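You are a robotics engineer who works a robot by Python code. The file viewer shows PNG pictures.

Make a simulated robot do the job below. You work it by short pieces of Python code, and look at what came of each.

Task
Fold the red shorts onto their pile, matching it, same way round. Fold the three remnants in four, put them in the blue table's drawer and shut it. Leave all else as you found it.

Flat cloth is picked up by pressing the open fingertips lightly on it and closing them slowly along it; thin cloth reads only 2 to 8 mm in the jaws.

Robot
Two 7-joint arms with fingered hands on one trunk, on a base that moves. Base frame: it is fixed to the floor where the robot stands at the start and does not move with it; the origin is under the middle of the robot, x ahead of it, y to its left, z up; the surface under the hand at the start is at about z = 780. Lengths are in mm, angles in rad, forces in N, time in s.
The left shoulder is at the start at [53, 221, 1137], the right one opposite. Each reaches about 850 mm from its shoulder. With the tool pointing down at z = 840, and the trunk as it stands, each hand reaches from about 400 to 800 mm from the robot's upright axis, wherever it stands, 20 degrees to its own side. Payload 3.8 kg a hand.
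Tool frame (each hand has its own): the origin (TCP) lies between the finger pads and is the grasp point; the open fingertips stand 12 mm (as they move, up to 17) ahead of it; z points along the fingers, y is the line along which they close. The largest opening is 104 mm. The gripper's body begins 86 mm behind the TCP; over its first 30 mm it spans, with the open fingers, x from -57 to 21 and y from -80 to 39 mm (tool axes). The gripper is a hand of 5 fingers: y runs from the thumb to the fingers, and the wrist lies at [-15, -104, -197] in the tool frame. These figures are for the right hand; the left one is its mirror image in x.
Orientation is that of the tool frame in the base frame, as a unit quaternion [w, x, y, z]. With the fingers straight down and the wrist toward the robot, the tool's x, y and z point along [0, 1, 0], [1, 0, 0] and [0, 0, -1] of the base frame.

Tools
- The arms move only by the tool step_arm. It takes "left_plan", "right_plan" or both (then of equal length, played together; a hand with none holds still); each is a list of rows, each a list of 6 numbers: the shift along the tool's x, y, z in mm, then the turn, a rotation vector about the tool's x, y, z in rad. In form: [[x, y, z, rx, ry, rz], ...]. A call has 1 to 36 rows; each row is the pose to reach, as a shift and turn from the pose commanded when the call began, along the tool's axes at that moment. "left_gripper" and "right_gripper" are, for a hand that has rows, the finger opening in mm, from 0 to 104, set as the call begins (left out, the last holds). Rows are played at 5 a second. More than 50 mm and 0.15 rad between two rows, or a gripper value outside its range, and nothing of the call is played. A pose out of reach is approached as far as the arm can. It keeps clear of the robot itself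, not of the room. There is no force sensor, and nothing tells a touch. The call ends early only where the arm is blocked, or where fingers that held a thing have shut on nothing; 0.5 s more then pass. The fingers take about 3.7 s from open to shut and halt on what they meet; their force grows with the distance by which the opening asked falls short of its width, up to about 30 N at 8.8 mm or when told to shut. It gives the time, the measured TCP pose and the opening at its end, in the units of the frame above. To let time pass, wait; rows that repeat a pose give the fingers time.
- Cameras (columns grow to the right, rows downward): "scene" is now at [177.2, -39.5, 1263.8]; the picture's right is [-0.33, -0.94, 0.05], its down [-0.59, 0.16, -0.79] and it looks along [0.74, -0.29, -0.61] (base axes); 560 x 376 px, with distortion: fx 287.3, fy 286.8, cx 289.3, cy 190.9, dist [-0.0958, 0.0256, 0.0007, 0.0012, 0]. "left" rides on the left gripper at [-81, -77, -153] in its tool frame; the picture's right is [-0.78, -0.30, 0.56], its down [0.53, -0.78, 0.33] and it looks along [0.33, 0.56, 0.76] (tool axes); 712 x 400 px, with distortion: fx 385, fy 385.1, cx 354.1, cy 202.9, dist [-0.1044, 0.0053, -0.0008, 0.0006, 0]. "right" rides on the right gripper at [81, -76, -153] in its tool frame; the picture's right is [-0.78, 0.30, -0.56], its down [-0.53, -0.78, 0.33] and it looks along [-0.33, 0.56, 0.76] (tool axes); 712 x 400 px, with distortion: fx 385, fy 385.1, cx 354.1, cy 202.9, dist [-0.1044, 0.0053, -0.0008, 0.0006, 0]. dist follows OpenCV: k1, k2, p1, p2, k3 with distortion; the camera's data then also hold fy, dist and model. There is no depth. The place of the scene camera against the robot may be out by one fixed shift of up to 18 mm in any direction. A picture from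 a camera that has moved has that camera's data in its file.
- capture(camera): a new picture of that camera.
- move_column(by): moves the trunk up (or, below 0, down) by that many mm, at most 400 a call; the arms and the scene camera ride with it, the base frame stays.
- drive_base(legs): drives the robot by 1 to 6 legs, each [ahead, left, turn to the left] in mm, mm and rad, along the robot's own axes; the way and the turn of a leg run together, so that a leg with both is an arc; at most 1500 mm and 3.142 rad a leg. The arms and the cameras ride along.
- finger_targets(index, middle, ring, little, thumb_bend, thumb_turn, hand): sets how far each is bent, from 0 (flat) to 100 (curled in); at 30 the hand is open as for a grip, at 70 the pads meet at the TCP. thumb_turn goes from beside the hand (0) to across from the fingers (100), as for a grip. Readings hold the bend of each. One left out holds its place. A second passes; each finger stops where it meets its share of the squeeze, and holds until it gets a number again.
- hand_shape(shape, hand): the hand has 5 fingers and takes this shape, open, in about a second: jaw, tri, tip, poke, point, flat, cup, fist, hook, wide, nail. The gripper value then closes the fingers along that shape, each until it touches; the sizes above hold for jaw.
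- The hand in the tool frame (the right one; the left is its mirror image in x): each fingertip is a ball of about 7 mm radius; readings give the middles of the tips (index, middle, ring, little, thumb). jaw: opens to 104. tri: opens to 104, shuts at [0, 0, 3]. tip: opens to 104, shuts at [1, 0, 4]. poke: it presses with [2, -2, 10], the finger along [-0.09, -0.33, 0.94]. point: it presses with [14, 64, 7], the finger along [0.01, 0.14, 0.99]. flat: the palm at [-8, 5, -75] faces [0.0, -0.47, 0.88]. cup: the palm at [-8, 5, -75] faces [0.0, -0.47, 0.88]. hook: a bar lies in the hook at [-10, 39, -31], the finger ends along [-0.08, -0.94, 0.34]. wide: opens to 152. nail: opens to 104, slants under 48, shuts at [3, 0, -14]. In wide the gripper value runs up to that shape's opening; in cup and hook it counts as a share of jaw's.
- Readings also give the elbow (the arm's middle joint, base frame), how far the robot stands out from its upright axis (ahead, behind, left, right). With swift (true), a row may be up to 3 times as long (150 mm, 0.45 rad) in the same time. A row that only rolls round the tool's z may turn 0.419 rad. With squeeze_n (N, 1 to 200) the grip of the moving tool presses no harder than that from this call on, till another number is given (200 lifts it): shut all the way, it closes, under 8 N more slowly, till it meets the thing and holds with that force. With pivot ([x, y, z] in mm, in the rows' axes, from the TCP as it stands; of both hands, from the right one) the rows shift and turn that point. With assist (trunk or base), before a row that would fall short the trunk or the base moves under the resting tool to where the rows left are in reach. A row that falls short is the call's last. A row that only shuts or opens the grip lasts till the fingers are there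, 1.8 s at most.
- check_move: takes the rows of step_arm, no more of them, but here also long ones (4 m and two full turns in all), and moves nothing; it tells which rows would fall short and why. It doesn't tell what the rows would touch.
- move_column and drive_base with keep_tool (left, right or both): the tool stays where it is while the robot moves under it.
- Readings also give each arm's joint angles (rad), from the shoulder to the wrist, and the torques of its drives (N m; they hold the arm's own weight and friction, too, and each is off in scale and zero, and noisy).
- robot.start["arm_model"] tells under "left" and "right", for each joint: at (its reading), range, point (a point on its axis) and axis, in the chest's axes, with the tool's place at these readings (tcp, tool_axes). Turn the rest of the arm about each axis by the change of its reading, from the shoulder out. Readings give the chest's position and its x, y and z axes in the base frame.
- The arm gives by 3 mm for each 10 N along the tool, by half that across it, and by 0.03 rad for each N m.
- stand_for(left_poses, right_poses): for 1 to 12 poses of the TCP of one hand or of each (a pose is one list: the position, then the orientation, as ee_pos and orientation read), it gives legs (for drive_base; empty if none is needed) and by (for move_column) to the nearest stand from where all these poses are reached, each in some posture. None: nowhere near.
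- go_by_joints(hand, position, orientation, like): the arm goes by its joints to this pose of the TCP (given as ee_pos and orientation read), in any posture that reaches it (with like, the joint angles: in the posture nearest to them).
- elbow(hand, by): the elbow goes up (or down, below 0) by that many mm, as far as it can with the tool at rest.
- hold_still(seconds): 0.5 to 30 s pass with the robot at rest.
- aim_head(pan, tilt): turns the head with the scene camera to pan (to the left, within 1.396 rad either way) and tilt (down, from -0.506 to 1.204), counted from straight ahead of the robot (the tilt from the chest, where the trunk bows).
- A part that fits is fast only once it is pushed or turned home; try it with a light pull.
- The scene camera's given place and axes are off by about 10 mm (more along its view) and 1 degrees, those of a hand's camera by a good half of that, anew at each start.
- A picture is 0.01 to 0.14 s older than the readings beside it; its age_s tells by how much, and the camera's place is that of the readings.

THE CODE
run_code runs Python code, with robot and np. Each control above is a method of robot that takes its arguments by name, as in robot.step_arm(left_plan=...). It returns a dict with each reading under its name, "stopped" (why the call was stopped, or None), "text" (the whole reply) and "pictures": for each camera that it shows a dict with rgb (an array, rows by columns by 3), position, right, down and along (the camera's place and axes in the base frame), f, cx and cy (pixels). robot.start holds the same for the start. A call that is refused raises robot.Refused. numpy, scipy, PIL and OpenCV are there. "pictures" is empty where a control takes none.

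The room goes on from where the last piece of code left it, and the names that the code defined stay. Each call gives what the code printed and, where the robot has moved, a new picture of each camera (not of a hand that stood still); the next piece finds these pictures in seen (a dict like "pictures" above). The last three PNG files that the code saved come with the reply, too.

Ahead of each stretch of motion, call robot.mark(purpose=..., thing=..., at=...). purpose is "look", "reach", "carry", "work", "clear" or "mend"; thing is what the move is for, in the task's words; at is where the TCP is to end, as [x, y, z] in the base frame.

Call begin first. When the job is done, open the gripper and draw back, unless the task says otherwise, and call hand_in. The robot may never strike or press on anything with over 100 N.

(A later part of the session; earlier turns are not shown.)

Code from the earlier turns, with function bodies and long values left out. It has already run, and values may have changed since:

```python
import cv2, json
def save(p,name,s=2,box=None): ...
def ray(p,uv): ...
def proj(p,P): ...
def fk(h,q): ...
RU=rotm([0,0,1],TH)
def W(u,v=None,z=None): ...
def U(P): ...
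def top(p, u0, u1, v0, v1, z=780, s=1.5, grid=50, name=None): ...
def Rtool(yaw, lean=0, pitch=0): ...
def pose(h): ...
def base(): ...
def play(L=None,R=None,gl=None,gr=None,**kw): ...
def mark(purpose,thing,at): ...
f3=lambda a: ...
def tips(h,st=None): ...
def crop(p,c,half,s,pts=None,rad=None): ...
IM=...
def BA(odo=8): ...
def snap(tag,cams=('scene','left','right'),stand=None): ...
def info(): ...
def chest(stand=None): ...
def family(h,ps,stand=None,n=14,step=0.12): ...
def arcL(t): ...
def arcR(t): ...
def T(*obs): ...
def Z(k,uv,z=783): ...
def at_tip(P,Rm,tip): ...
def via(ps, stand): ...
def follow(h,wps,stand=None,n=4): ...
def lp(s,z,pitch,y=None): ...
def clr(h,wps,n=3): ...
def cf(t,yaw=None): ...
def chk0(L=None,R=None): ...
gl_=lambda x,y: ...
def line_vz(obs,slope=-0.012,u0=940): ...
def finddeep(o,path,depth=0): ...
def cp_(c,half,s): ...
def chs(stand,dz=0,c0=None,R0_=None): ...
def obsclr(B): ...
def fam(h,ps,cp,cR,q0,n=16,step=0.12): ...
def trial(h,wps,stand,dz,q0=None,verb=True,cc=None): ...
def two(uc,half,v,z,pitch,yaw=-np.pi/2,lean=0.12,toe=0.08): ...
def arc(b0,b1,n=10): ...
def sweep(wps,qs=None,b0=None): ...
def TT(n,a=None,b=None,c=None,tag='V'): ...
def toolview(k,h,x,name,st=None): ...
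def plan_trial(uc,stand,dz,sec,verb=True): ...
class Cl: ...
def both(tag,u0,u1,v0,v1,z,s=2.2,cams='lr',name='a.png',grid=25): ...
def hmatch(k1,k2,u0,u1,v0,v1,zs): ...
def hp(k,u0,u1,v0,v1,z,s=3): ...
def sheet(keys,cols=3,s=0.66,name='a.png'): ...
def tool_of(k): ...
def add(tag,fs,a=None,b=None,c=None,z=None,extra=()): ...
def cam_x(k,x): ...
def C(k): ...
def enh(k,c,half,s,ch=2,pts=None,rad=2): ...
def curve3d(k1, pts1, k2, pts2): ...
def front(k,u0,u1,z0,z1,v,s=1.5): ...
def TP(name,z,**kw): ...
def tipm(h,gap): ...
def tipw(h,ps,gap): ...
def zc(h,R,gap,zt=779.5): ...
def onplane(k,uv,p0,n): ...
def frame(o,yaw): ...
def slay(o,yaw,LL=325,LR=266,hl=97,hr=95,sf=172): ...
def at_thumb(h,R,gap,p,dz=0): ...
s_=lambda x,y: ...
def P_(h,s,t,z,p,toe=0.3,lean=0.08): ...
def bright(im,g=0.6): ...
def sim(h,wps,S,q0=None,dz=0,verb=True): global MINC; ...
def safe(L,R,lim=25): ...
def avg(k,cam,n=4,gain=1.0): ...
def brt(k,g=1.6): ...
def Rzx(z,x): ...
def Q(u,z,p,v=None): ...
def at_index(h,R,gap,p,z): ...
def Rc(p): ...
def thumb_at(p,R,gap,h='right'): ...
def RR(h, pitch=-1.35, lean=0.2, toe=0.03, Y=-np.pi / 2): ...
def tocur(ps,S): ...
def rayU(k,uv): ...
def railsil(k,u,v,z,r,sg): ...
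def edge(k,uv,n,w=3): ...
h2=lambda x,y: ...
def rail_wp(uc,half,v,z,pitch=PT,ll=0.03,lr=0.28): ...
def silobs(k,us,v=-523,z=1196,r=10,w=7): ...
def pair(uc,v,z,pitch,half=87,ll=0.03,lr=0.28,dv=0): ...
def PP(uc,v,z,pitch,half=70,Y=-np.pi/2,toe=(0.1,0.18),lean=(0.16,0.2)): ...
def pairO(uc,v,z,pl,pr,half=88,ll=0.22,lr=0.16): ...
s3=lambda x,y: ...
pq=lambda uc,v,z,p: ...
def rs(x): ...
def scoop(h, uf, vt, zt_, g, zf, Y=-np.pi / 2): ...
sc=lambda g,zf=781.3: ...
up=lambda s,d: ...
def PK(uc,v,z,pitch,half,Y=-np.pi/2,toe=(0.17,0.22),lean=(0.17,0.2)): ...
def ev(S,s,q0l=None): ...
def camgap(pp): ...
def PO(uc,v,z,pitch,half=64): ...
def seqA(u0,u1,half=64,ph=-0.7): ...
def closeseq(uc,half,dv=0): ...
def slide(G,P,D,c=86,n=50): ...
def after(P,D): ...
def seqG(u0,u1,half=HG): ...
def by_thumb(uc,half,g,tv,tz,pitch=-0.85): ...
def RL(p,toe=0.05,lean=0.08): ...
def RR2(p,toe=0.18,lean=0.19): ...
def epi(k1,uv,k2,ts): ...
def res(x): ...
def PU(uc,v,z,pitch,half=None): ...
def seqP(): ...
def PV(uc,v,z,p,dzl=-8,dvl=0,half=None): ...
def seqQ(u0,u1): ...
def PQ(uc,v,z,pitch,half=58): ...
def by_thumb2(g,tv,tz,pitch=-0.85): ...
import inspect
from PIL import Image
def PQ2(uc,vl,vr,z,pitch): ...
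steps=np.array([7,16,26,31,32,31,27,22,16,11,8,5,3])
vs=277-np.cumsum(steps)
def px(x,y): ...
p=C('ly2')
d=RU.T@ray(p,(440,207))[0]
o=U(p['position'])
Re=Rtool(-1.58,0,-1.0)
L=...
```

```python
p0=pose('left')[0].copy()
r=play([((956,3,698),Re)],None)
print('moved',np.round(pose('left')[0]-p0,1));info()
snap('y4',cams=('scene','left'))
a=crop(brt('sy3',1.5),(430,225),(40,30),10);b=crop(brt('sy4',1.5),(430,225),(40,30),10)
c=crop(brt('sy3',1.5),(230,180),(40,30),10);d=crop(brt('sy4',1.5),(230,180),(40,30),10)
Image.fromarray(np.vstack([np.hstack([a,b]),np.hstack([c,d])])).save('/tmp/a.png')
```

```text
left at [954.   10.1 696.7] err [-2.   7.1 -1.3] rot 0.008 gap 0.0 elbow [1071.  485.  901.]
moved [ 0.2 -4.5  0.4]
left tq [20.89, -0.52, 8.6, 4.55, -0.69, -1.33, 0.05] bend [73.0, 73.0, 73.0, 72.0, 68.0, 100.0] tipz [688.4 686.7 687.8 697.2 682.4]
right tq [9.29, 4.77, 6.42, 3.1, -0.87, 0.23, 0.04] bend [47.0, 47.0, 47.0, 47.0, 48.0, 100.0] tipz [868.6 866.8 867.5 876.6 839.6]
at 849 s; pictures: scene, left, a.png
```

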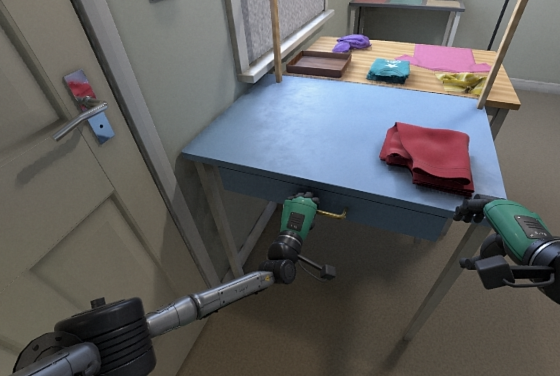

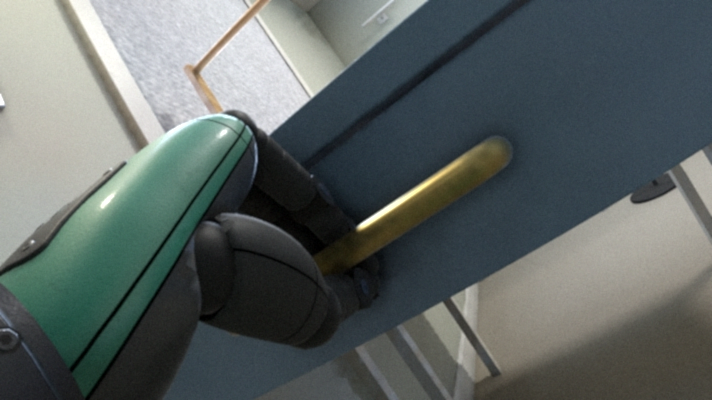

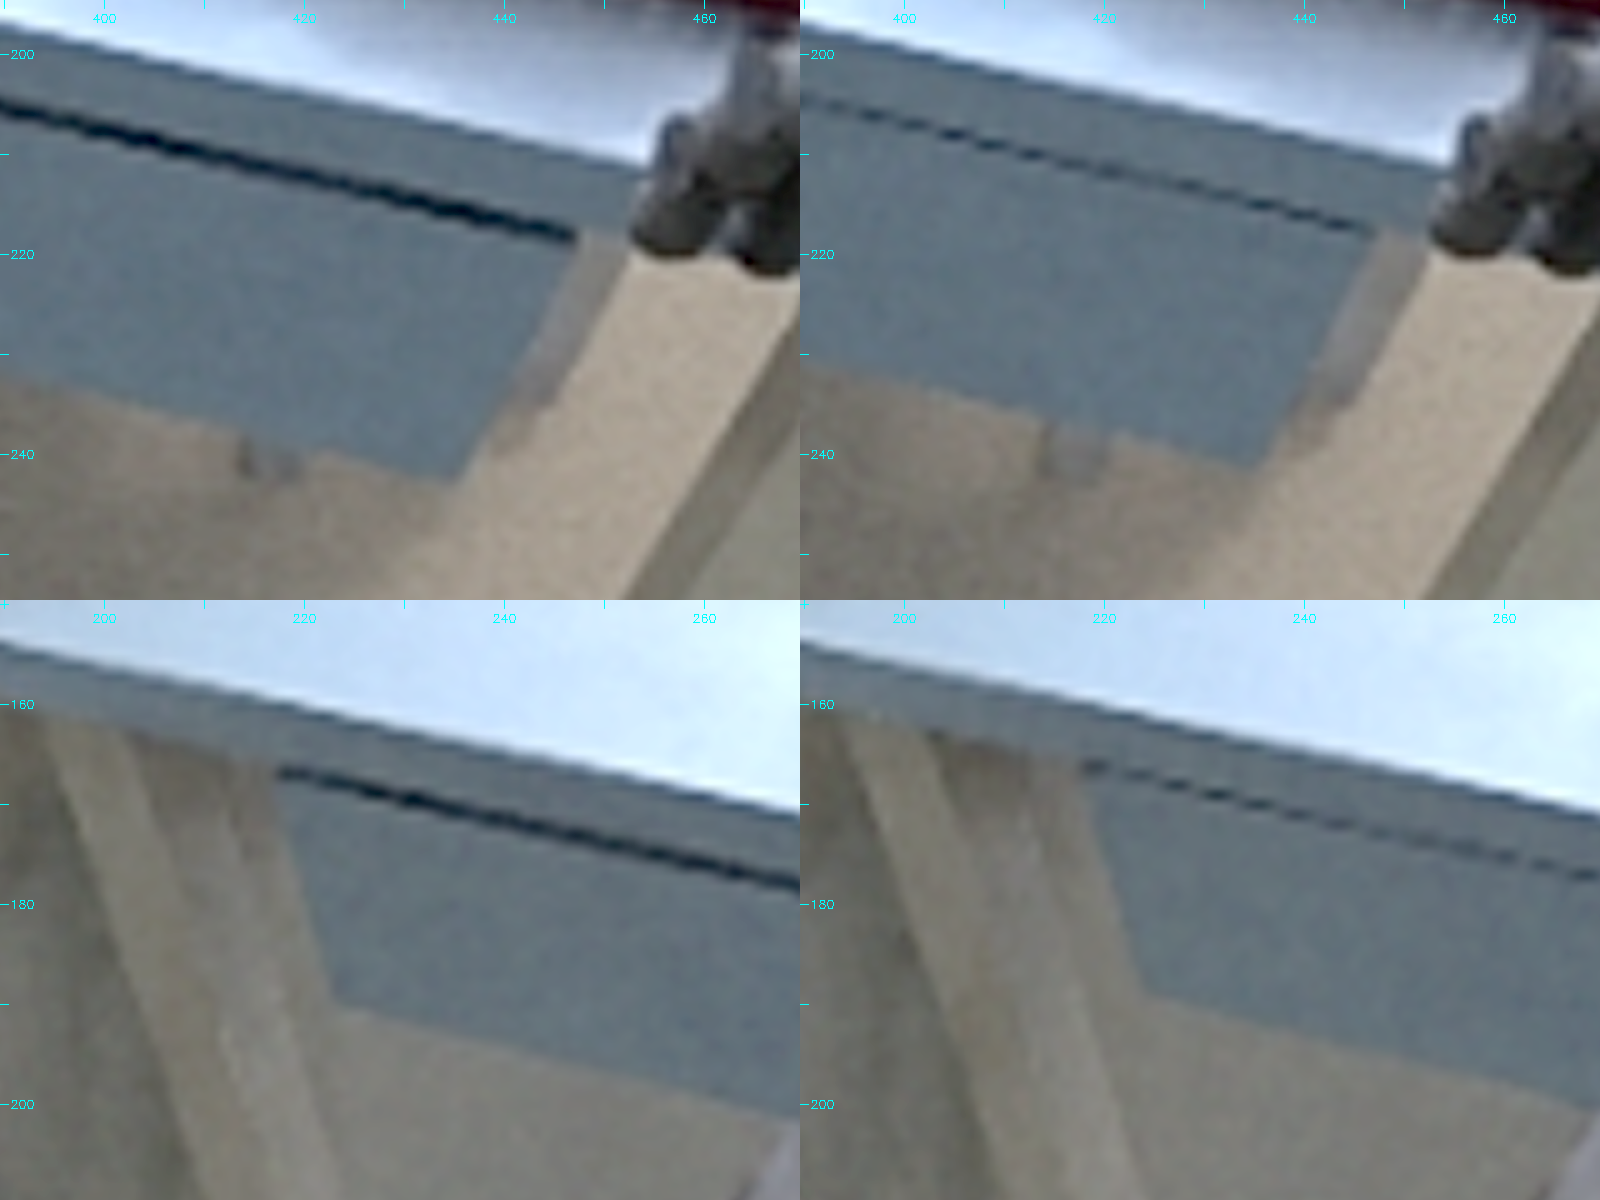

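```python
ks=[k for k in IM if IM[k][1]=='scene']
print(len(ks))
out=[]
for k in ks:
    p=C(k);uv=proj(p,W(np.array([[950,5,709.],[660,5,670.],[1230,5,670.]])));o=U(p['position'])
    ok=((uv[:,0]>0)&(uv[:,0]<560)&(uv[:,1]>0)&(uv[:,1]<376))
    if ok[0] and o[1]>150: out.append((k,np.round(o).tolist(),ok.tolist()))
print(out[:40])
```

```text
248
[('sd', [884.0, 283.0, 1247.0], [True, False, True]), ('sH', [847.0, 243.0, 1240.0], [True, True, True]), ('sI', [847.0, 243.0, 1241.0], [True, True, True]), ('sJ', [847.0, 243.0, 1240.0], [True, True, True]), ('sK', [847.0, 243.0, 1240.0], [True, True, True]), ('sL', [847.0, 243.0, 1241.0], [True, True, True]), ('sM', [847.0, 243.0, 1241.0], [True, True, True]), ('sN', [754.0, 407.0, 1239.0], [True, True, True]), ('sO', [754.0, 407.0, 1239.0], [True, True, True]), ('sQ', [754.0, 404.0, 1239.0], [True, True, True]), ('sR0', [754.0, 404.0, 1239.0], [True, True, True]), ('sS', [755.0, 404.0, 1239.0], [True, True, True]), ('sS2', [754.0, 407.0, 1239.0], [True, True, True]), ('sS3', [754.0, 407.0, 1239.0], [True, True, True]), ('sd0', [448.0, 197.0, 1247.0], [True, True, True]), ('sd1', [447.0, 196.0, 1247.0], [True, True, True]), ('sd2', [447.0, 196.0, 1247.0], [True, True, True]), ('se0', [447.0, 196.0, 1247.0], [True, True, True]), ('se1', [446.0, 198.0, 1247.0], [True, True, True]), ('sq0', [756.0, 403.0, 1240.0], [True, True, True]), ('sq1', [756.0, 402.0, 1240.0], [True, True, True]), ('sq2', [756.0, 401.0, 1240.0], [True, True, True]), ('sq3', [756.0, 403.0, 1240.0], [True, True, True]), ('sq4', [796.0, 354.0, 1239.0], [True, True, True]), ('sq5', [795.0, 355.0, 1239.0], [True, True, True]), ('sq6', [795.0, 355.0, 1239.0], [True, True, True]), ('sq7', [795.0, 355.0, 1240.0], [True, True, True]), ('sq8', [795.0, 355.0, 1239.0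], [True, True, True]), ('sq9', [795.0, 355.0, 1240.0], [True, True, True]), ('sr0', [795.0, 355.0, 1239.0], [True, True, True]), ('sr1', [795.0, 355.0, 1239.0], [True, True, True]), ('sr2', [795.0, 355.0, 1239.0], [True, True, True]), ('sr3', [795.0, 355.0, 1240.0], [True, True, True]), ('sr4', [795.0, 355.0, 1240.0], [True, True, True]), ('sr5', [795.0, 355.0, 1239.0], [True, True, True]), ('sr6', [795.0, 355.0, 1239.0], [True, True, True]), ('sr7', [795.0, 355.0, 1239.0], [True, True, True]), ('sr8', [795.0, 355.0, 1240.0], [True, True, True]), ('sr9', [799.0, 493.0, 1240.0], [True, True, True]), ('ss0', [799.0, 492.0, 1239.0], [True, True, True])]
at 849 s; pictures: none, as the robot has not moved
```

```python
ims=[]
for k in ('sd','sH','sN','sy3','sy4'):
    im=front(k,560,1360,620,820,5,s=1.8);im=np.clip(im*1.5,0,255).astype(np.uint8)
    cv2.putText(im,k,(20,40),0,1,(255,0,0),2);ims.append(im)
Image.fromarray(np.vstack(ims)).save('/tmp/a.png')
```

```text
at 849 s; pictures: a.png
```

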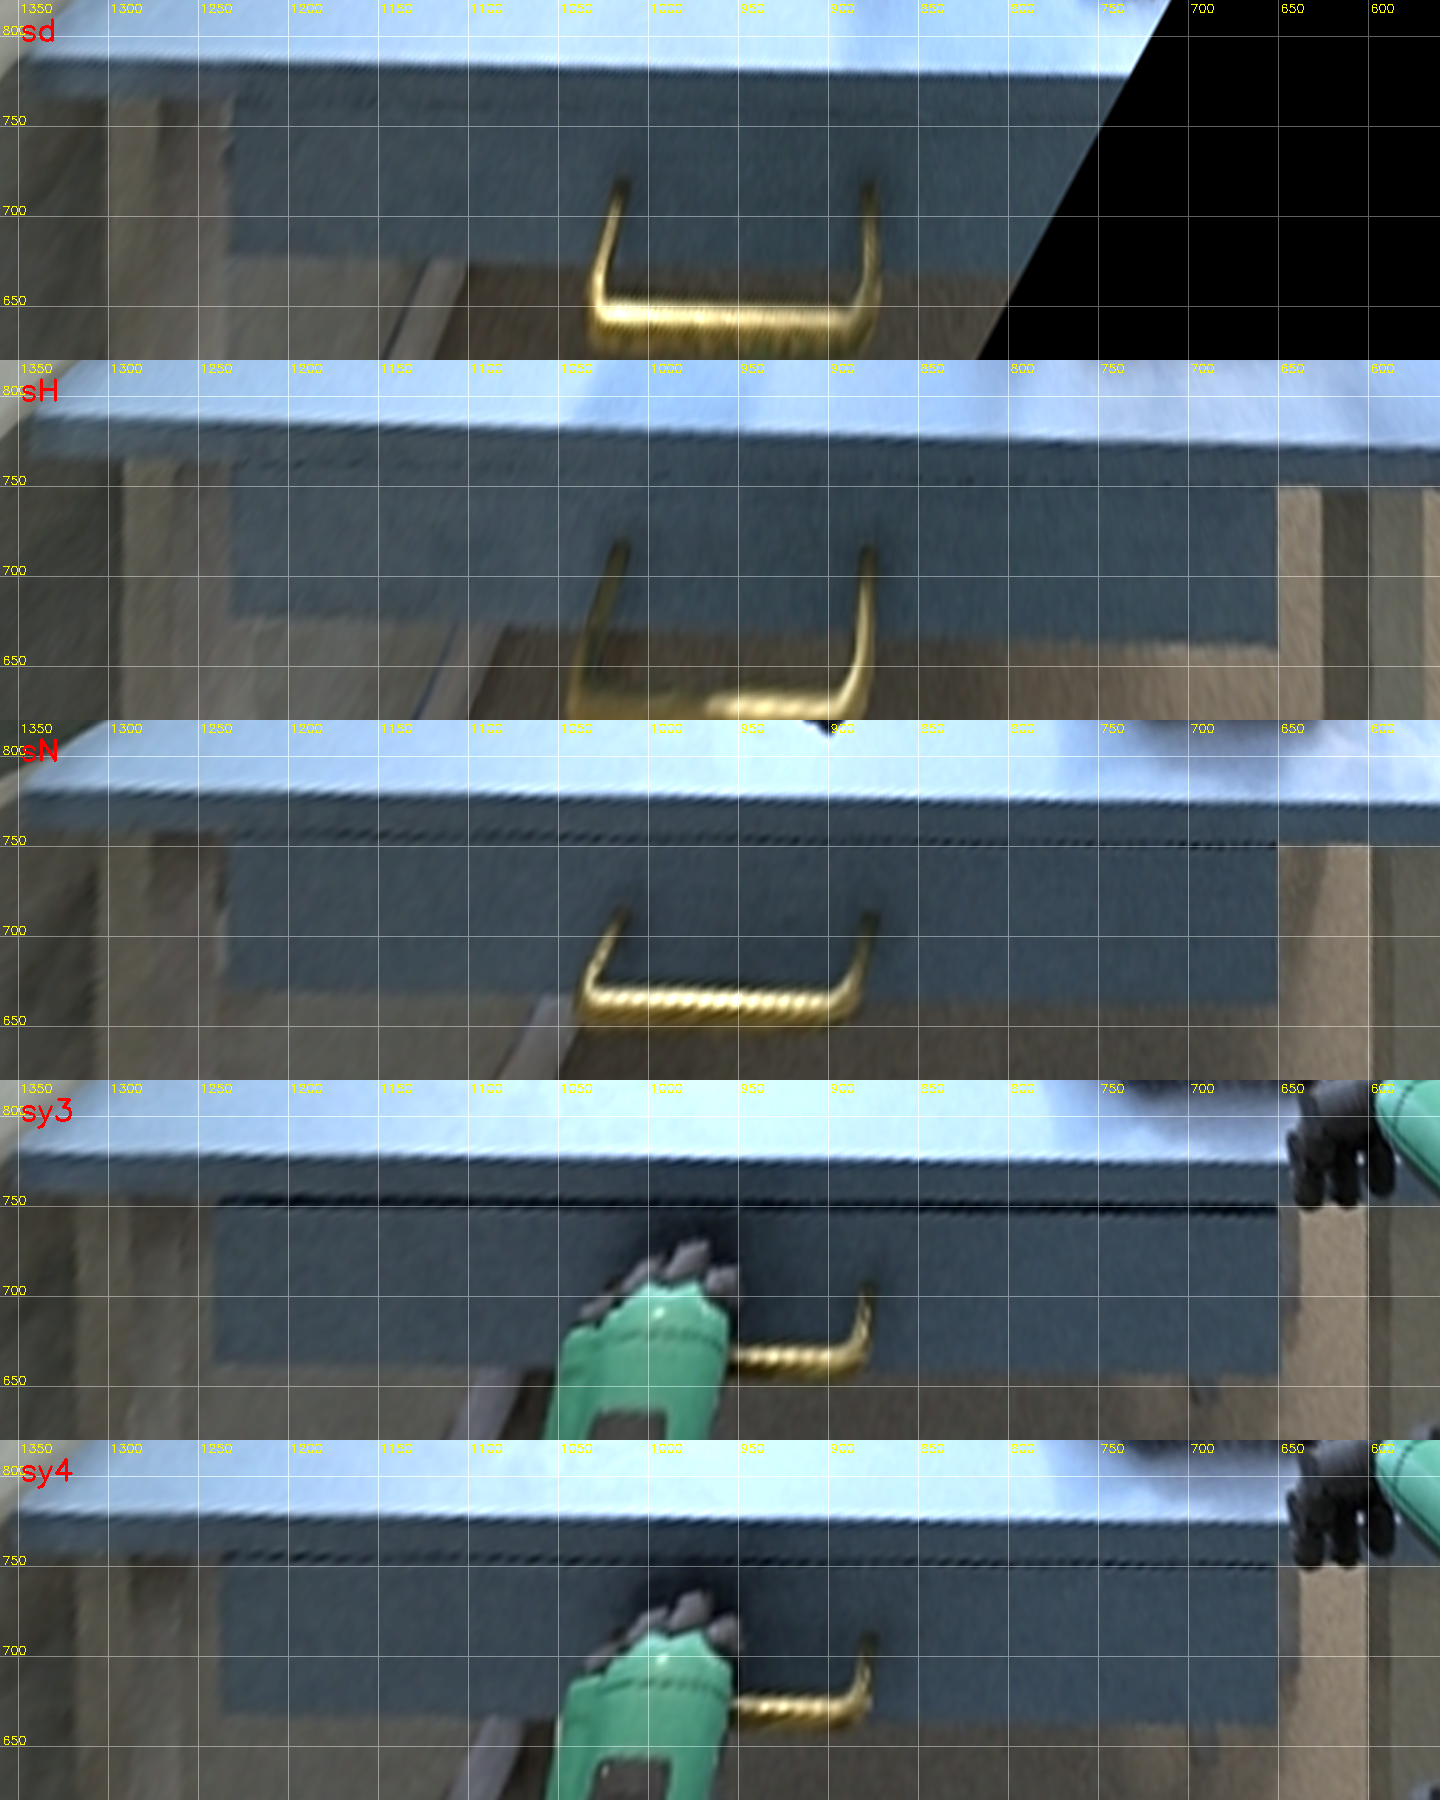

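```python
pts=[(11,697,-1.0),(15,697,-1.0),(18,697,-1.0),(22,697,-1.0),(26,698,-1.0),(32,701,-1.0),(43,708,-1.0),(62,720,-1.0),(90,739,-0.96),(123,762,-0.9),(154,784,-0.82),(174,799,-0.76),(180,804,-0.74)]
L=[((956,v,z),Rtool(-1.58,0,p)) for v,z,p in pts]
safe(L,None)
mark('clear',"blue table's drawer",[956,180,804])
r=play(L,None,60,None)
snap('y5')
ims=[]
for k in ('sN','sy4','sy5'):
    im=front(k,560,1360,620,820,5,s=1.8);im=np.clip(im*1.5,0,255).astype(np.uint8)
    cv2.putText(im,k,(20,40),0,1,(255,0,0),2);ims.append(im)
Image.fromarray(np.vstack(ims)).save('/tmp/a.png')
save(brt('sy5',1.2),'/tmp/b.png',s=2.5)
```

```text
left wall,lever,err [105. 275.   0.]
left at [954.4 180.2 804.3] err [-1.6  0.2  0.3] rot 0.002 gap 60.5 elbow [1201.  619.  936.]
at 852 s; pictures: scene, left, a.png, b.png
```

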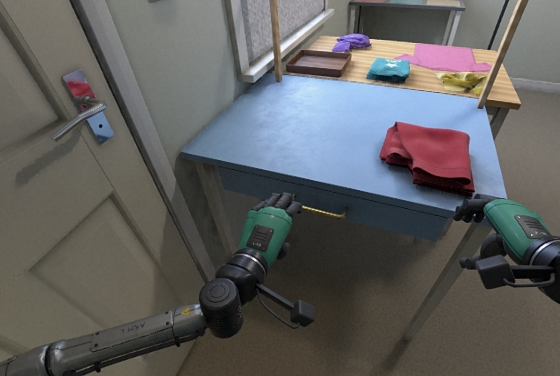

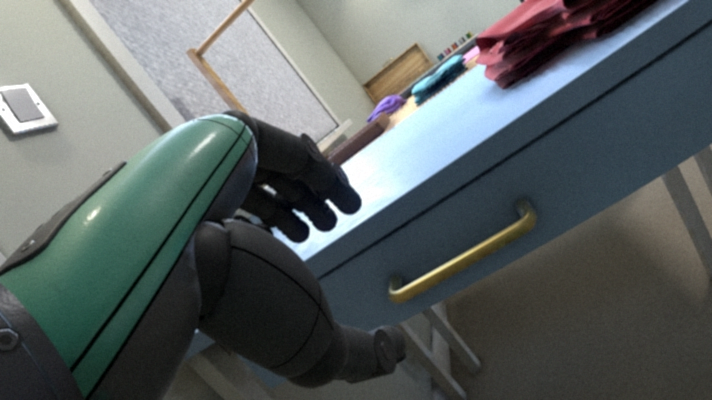

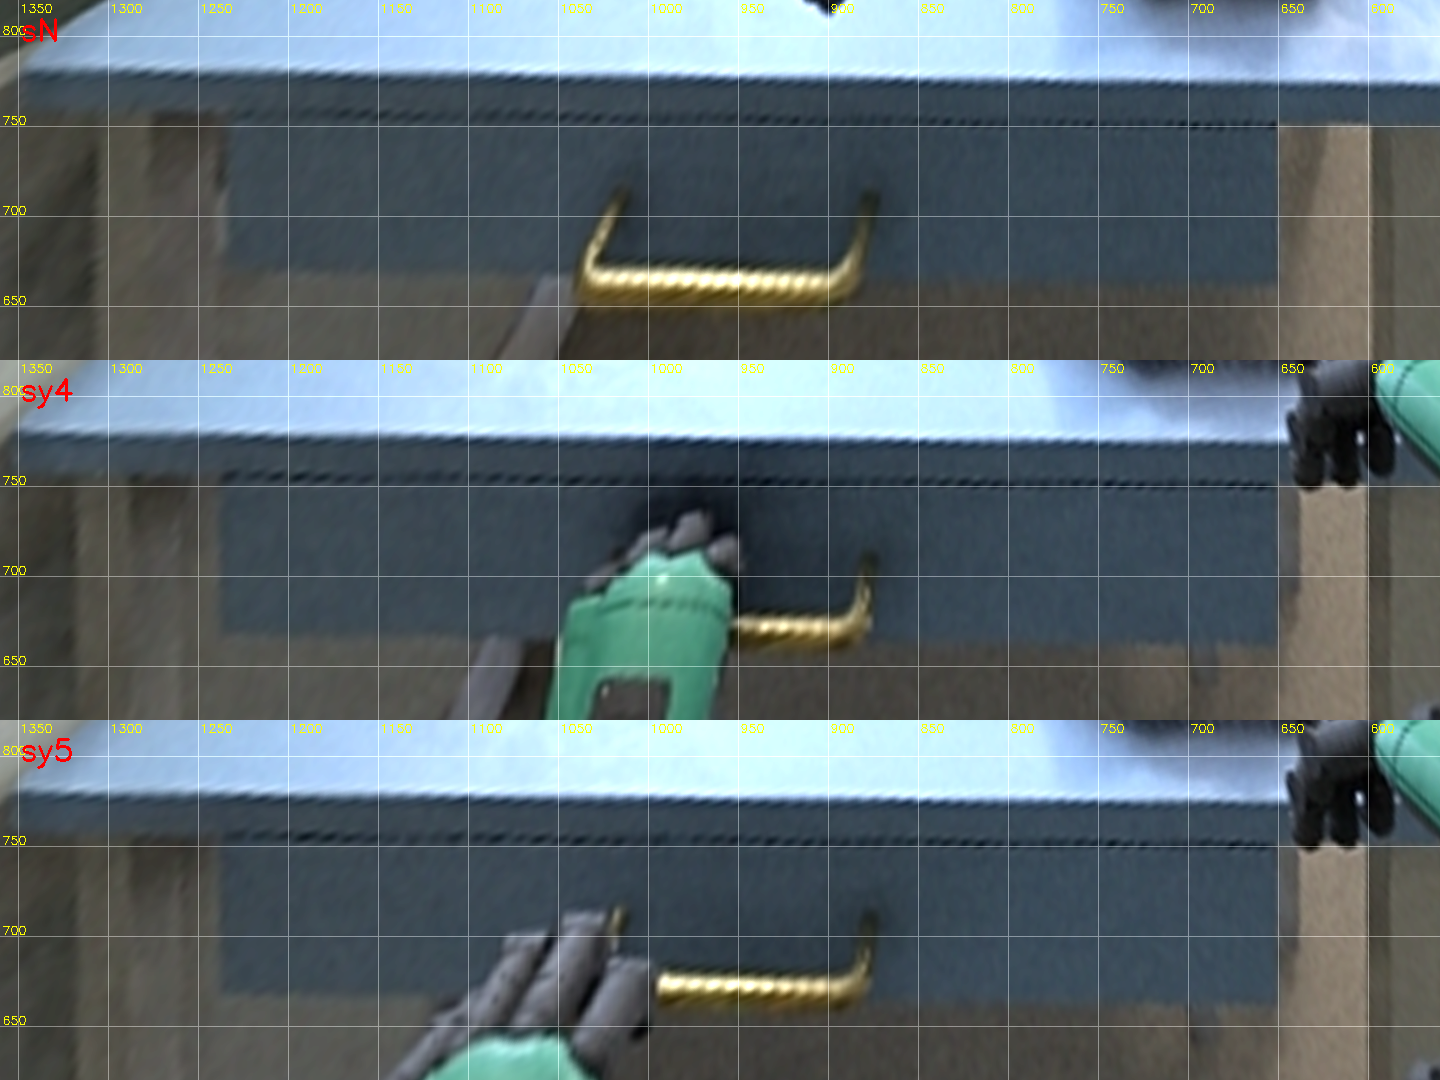

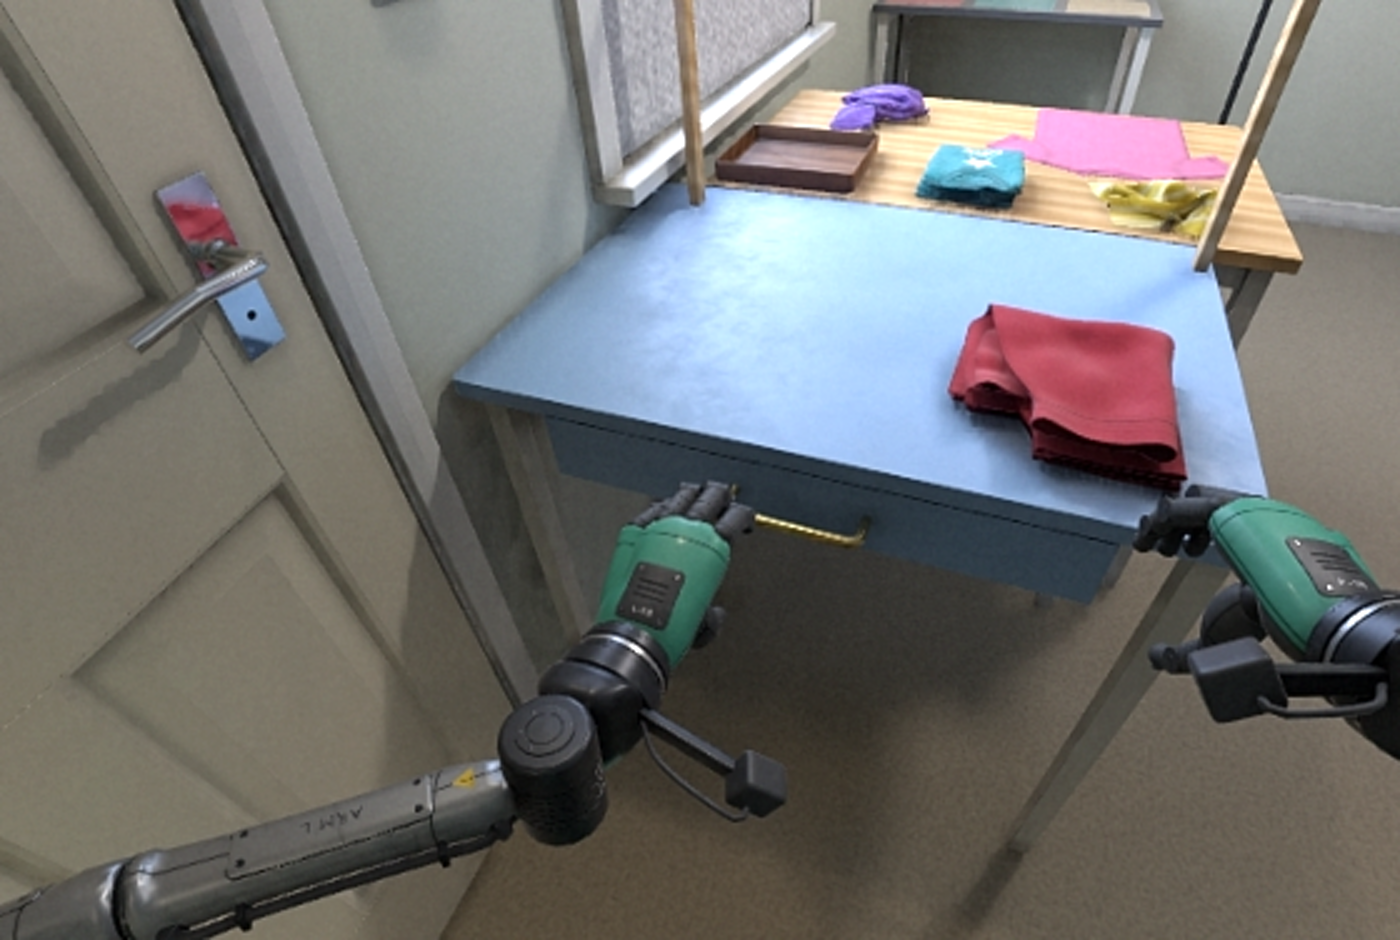

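```python
print(ks[:14])
ims=[]
for k in ks[:4]:
    ims.append(top(brt(k,1.3),560,900,-320,20,z=815,s=1.6))
row1=np.hstack(ims[:3]);row2=np.hstack([top(brt('sy5',1.3),560,900,-320,20,z=835,s=1.6),top(brt('ry5',1.3),560,900,-320,20,z=835,s=1.6),top(brt('sN',1.3),560,900,-320,20,z=835,s=1.6)])
Image.fromarray(np.vstack([row1,row2])).save('/tmp/a.png')
save(robot.start['pictures']['scene'],'/tmp/b.png',s=2.5)
```

```text
['s0', 'sc', 'sd', 'se', 'sf', 'sg', 'sh', 'si', 'sj', 'sk', 'sl', 'sm', 'sn', 'so']
at 852 s; pictures: a.png, b.png
```

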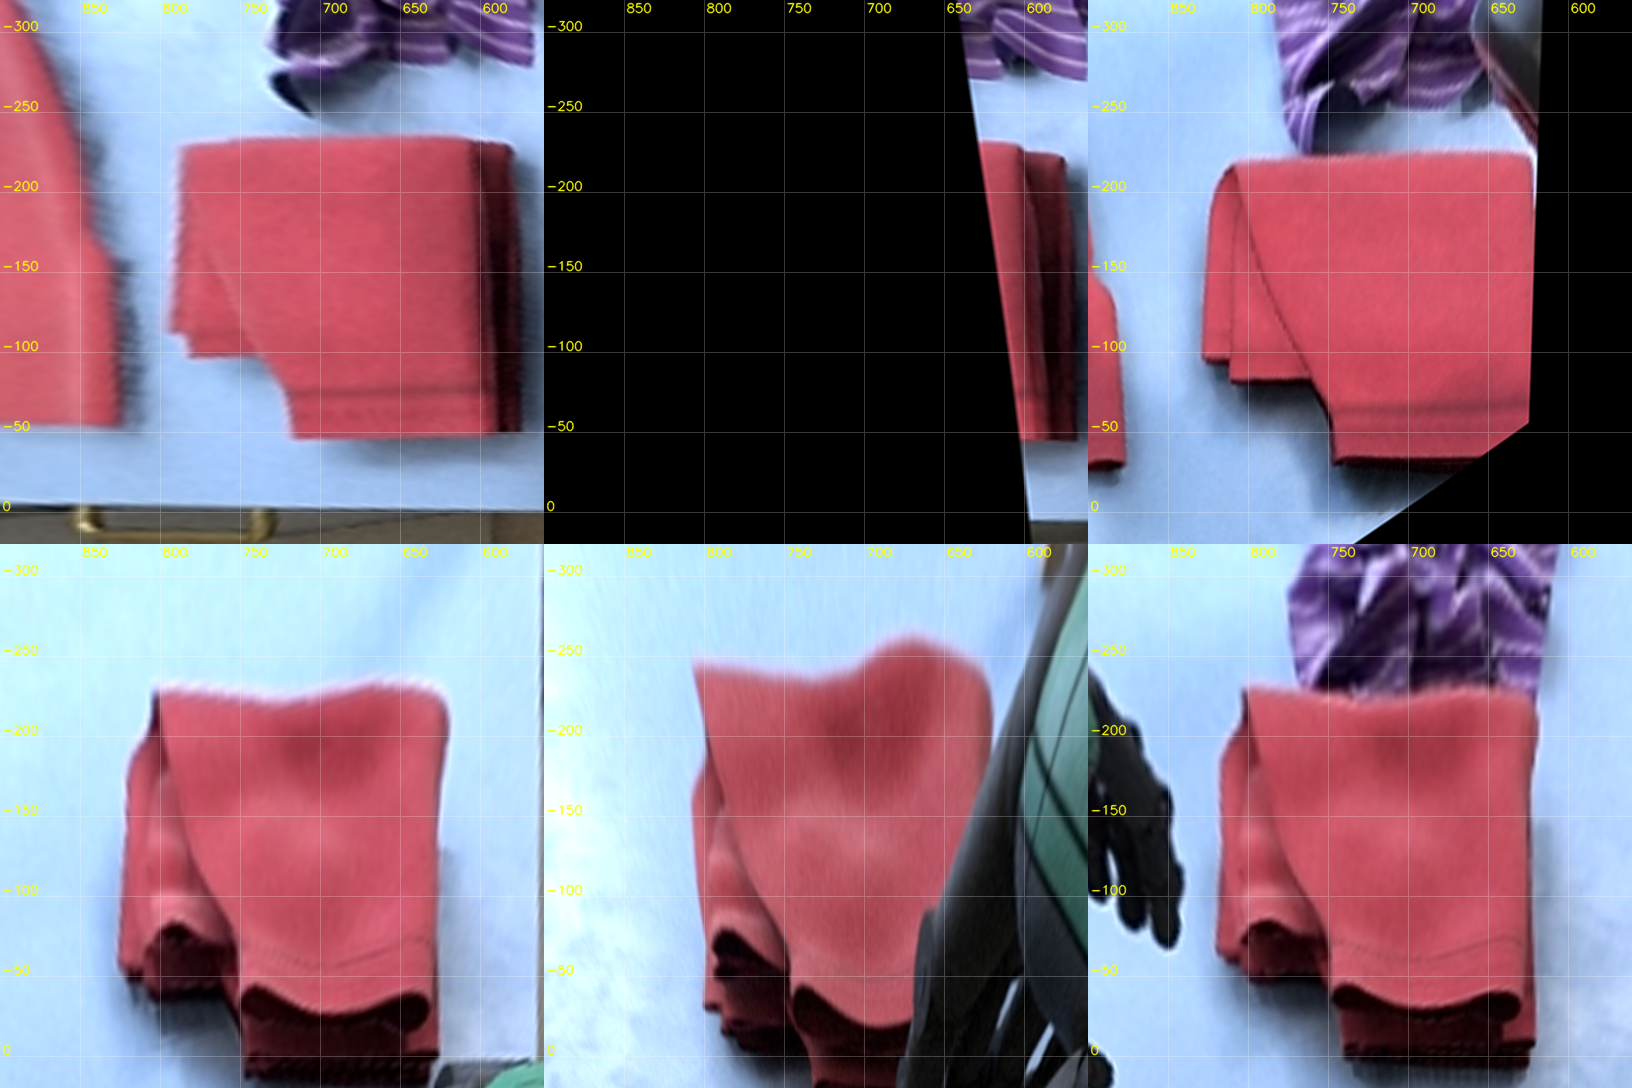

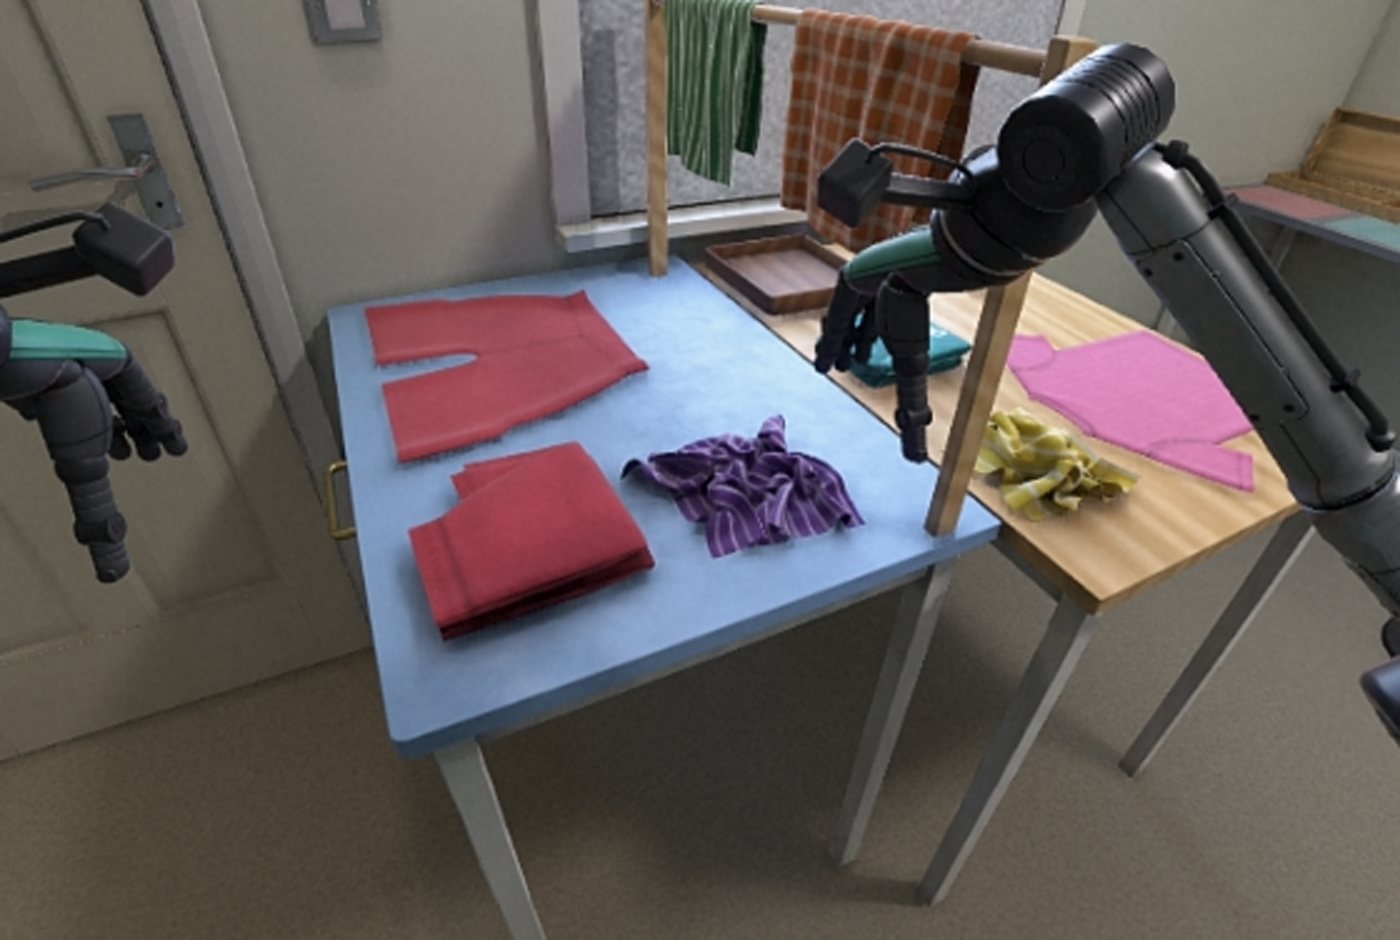

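```python
py=np.ravel(Z('sy5',(463,82),790));pv=np.ravel(Z('sy5',(352,42),790));print(py,pv)
def best(P,n=6):
    out=[]
    for k in IM:
        try: p=C(k)
        except Exception as e: continue
        Pw=W(np.array([P],float));d=Pw[0]-p['position']
        if d@np.array(p['along'])<0.55*np.linalg.norm(d): continue
        uv=proj(p,Pw)[0];h,w=p['rgb'].shape[:2]
        if not(30<uv[0]<w-30 and 25<uv[1]<h-25): continue
        sc=p['f']/np.linalg.norm(d);x,y=int(uv[0]),int(uv[1]);r_=int(40*sc)+2
        m=p['rgb'][max(y-r_,0):y+r_,max(x-r_,0):x+r_].reshape(-1,3).mean(0)
        out.append((sc*(0.4+abs(d[2])/np.linalg.norm(d)),k,uv,sc,m,U(p['position'])))
    out.sort(key=lambda t:-t[0]);return out
def sheet(P,test,name):
    o=[t for t in best(P) if test(t[4])];sel=[]
    for t in o:
        if all(np.linalg.norm(t[5]-s[5])>90 for s in sel): sel.append(t)
        if len(sel)==6:break
    ims=[]
    for t in sel:
        p=C(t[1]);hf=170*t[3];s=300/hf;M=np.array([[s,0,300-s*t[2][0]],[0,s,250-s*t[2][1]]])
        im=cv2.warpAffine(np.ascontiguousarray(p['rgb']),M,(600,500),flags=cv2.INTER_CUBIC);im=(255*(im/255.)**0.75).astype(np.uint8)
        cv2.putText(im,t[1],(10,30),0,1,(255,0,0),2);ims.append(im)
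    while len(ims)<6: ims.append(np.zeros((500,600,3),np.uint8))
    Image.fromarray(np.vstack([np.hstack(ims[:3]),np.hstack(ims[3:])])).save(name)
sheet(py,lambda m:m[1]>1.35*m[2] and m[1]>0.85*m[0],'/tmp/a.png')
sheet(pv,lambda m:m[2]>1.2*m[1],'/tmp/b.png')
```

```text
[ 585.1 -681.6  790. ] [ 1077.9 -1042.3   790. ]
at 852 s; pictures: a.png, b.png
```

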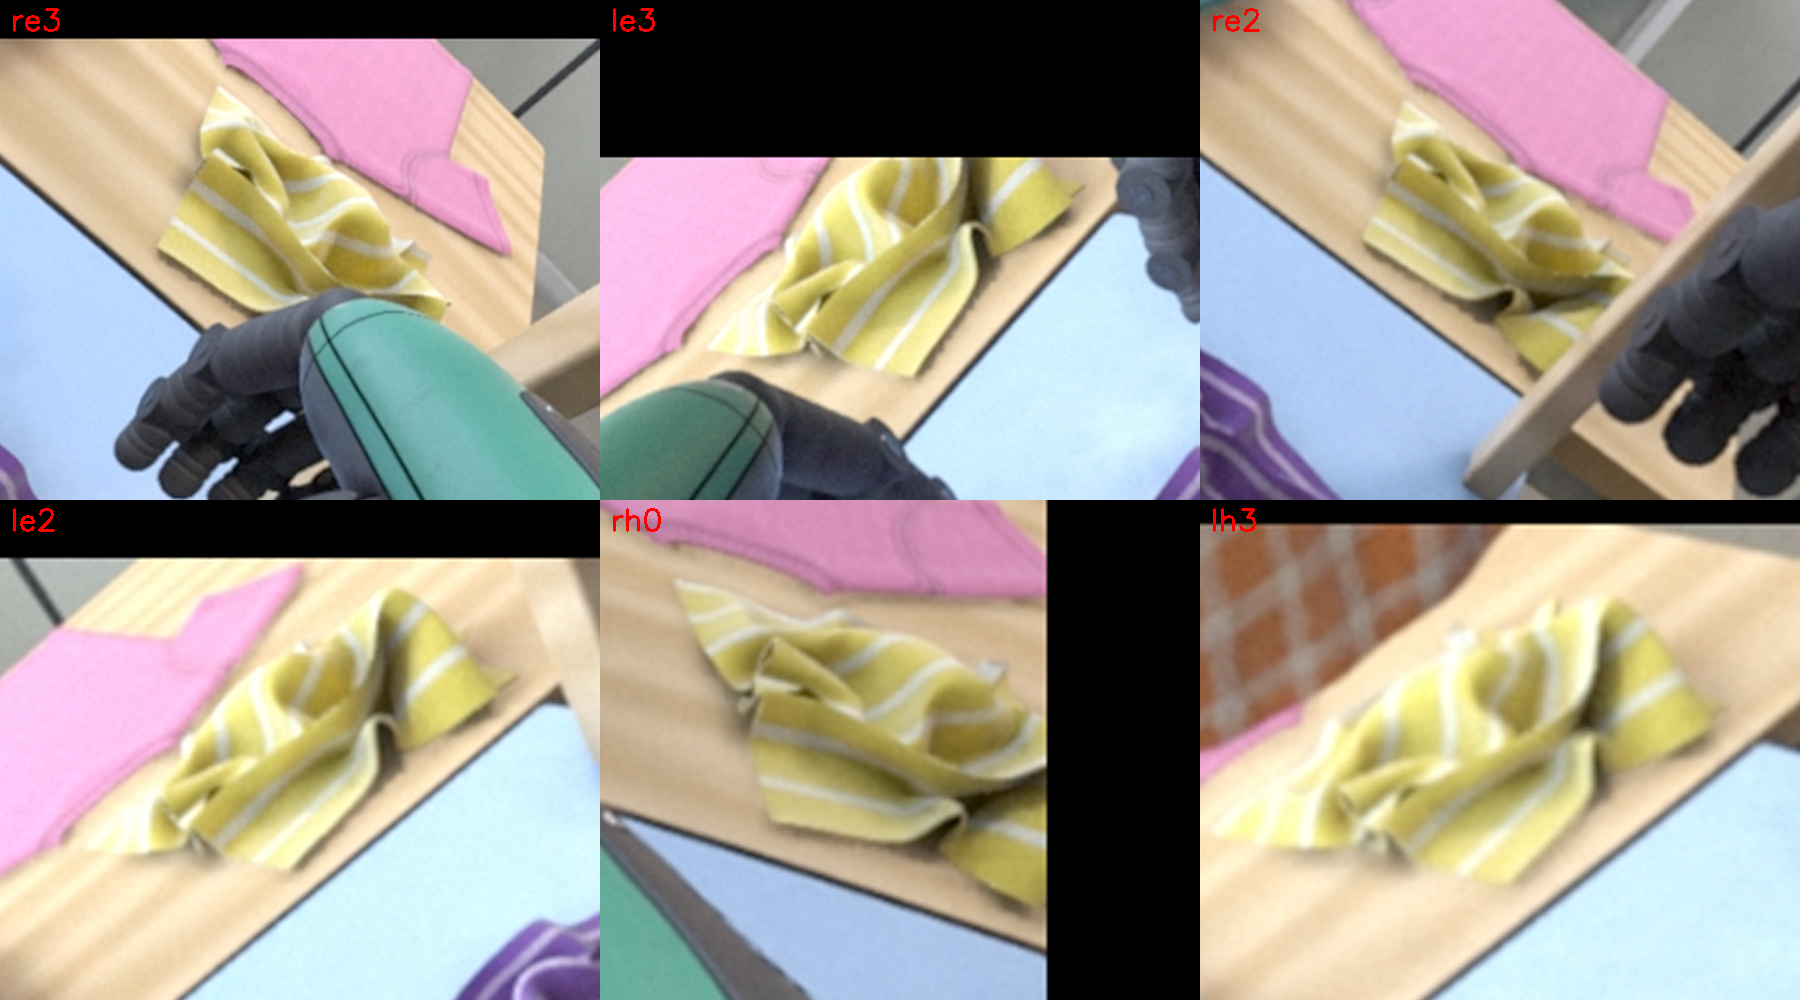

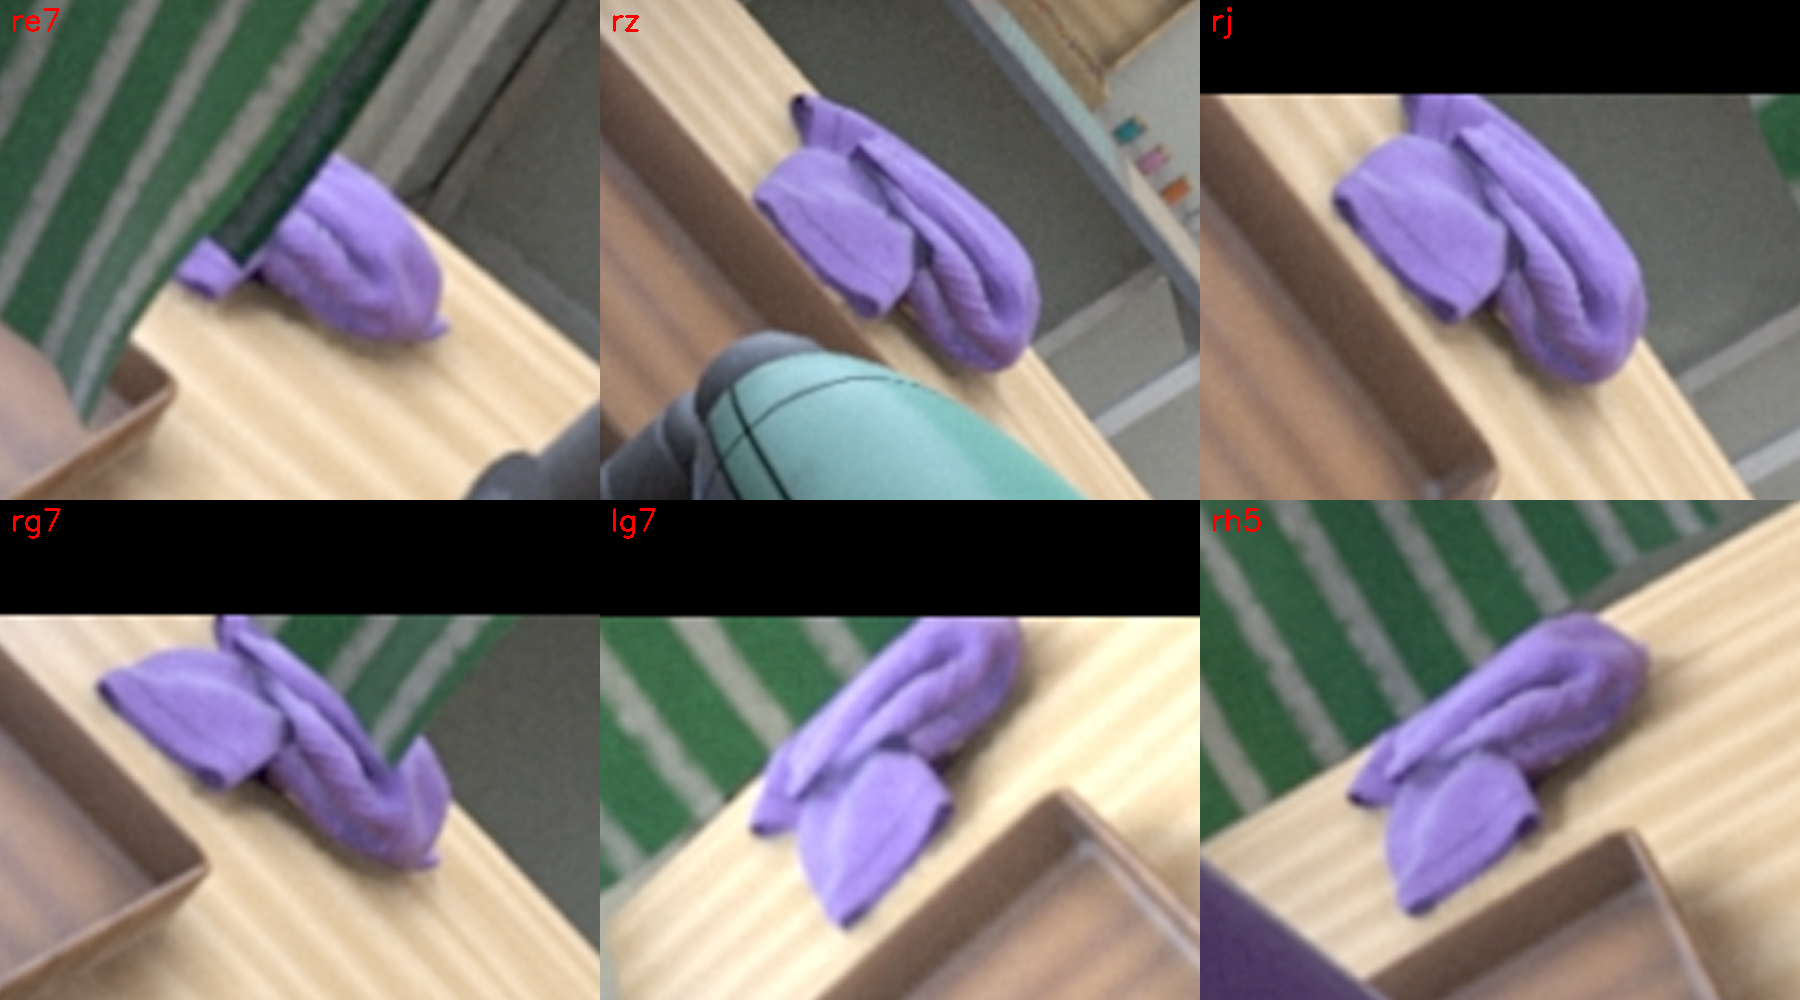

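Request:
hand_in()

```text
Handed in.
```

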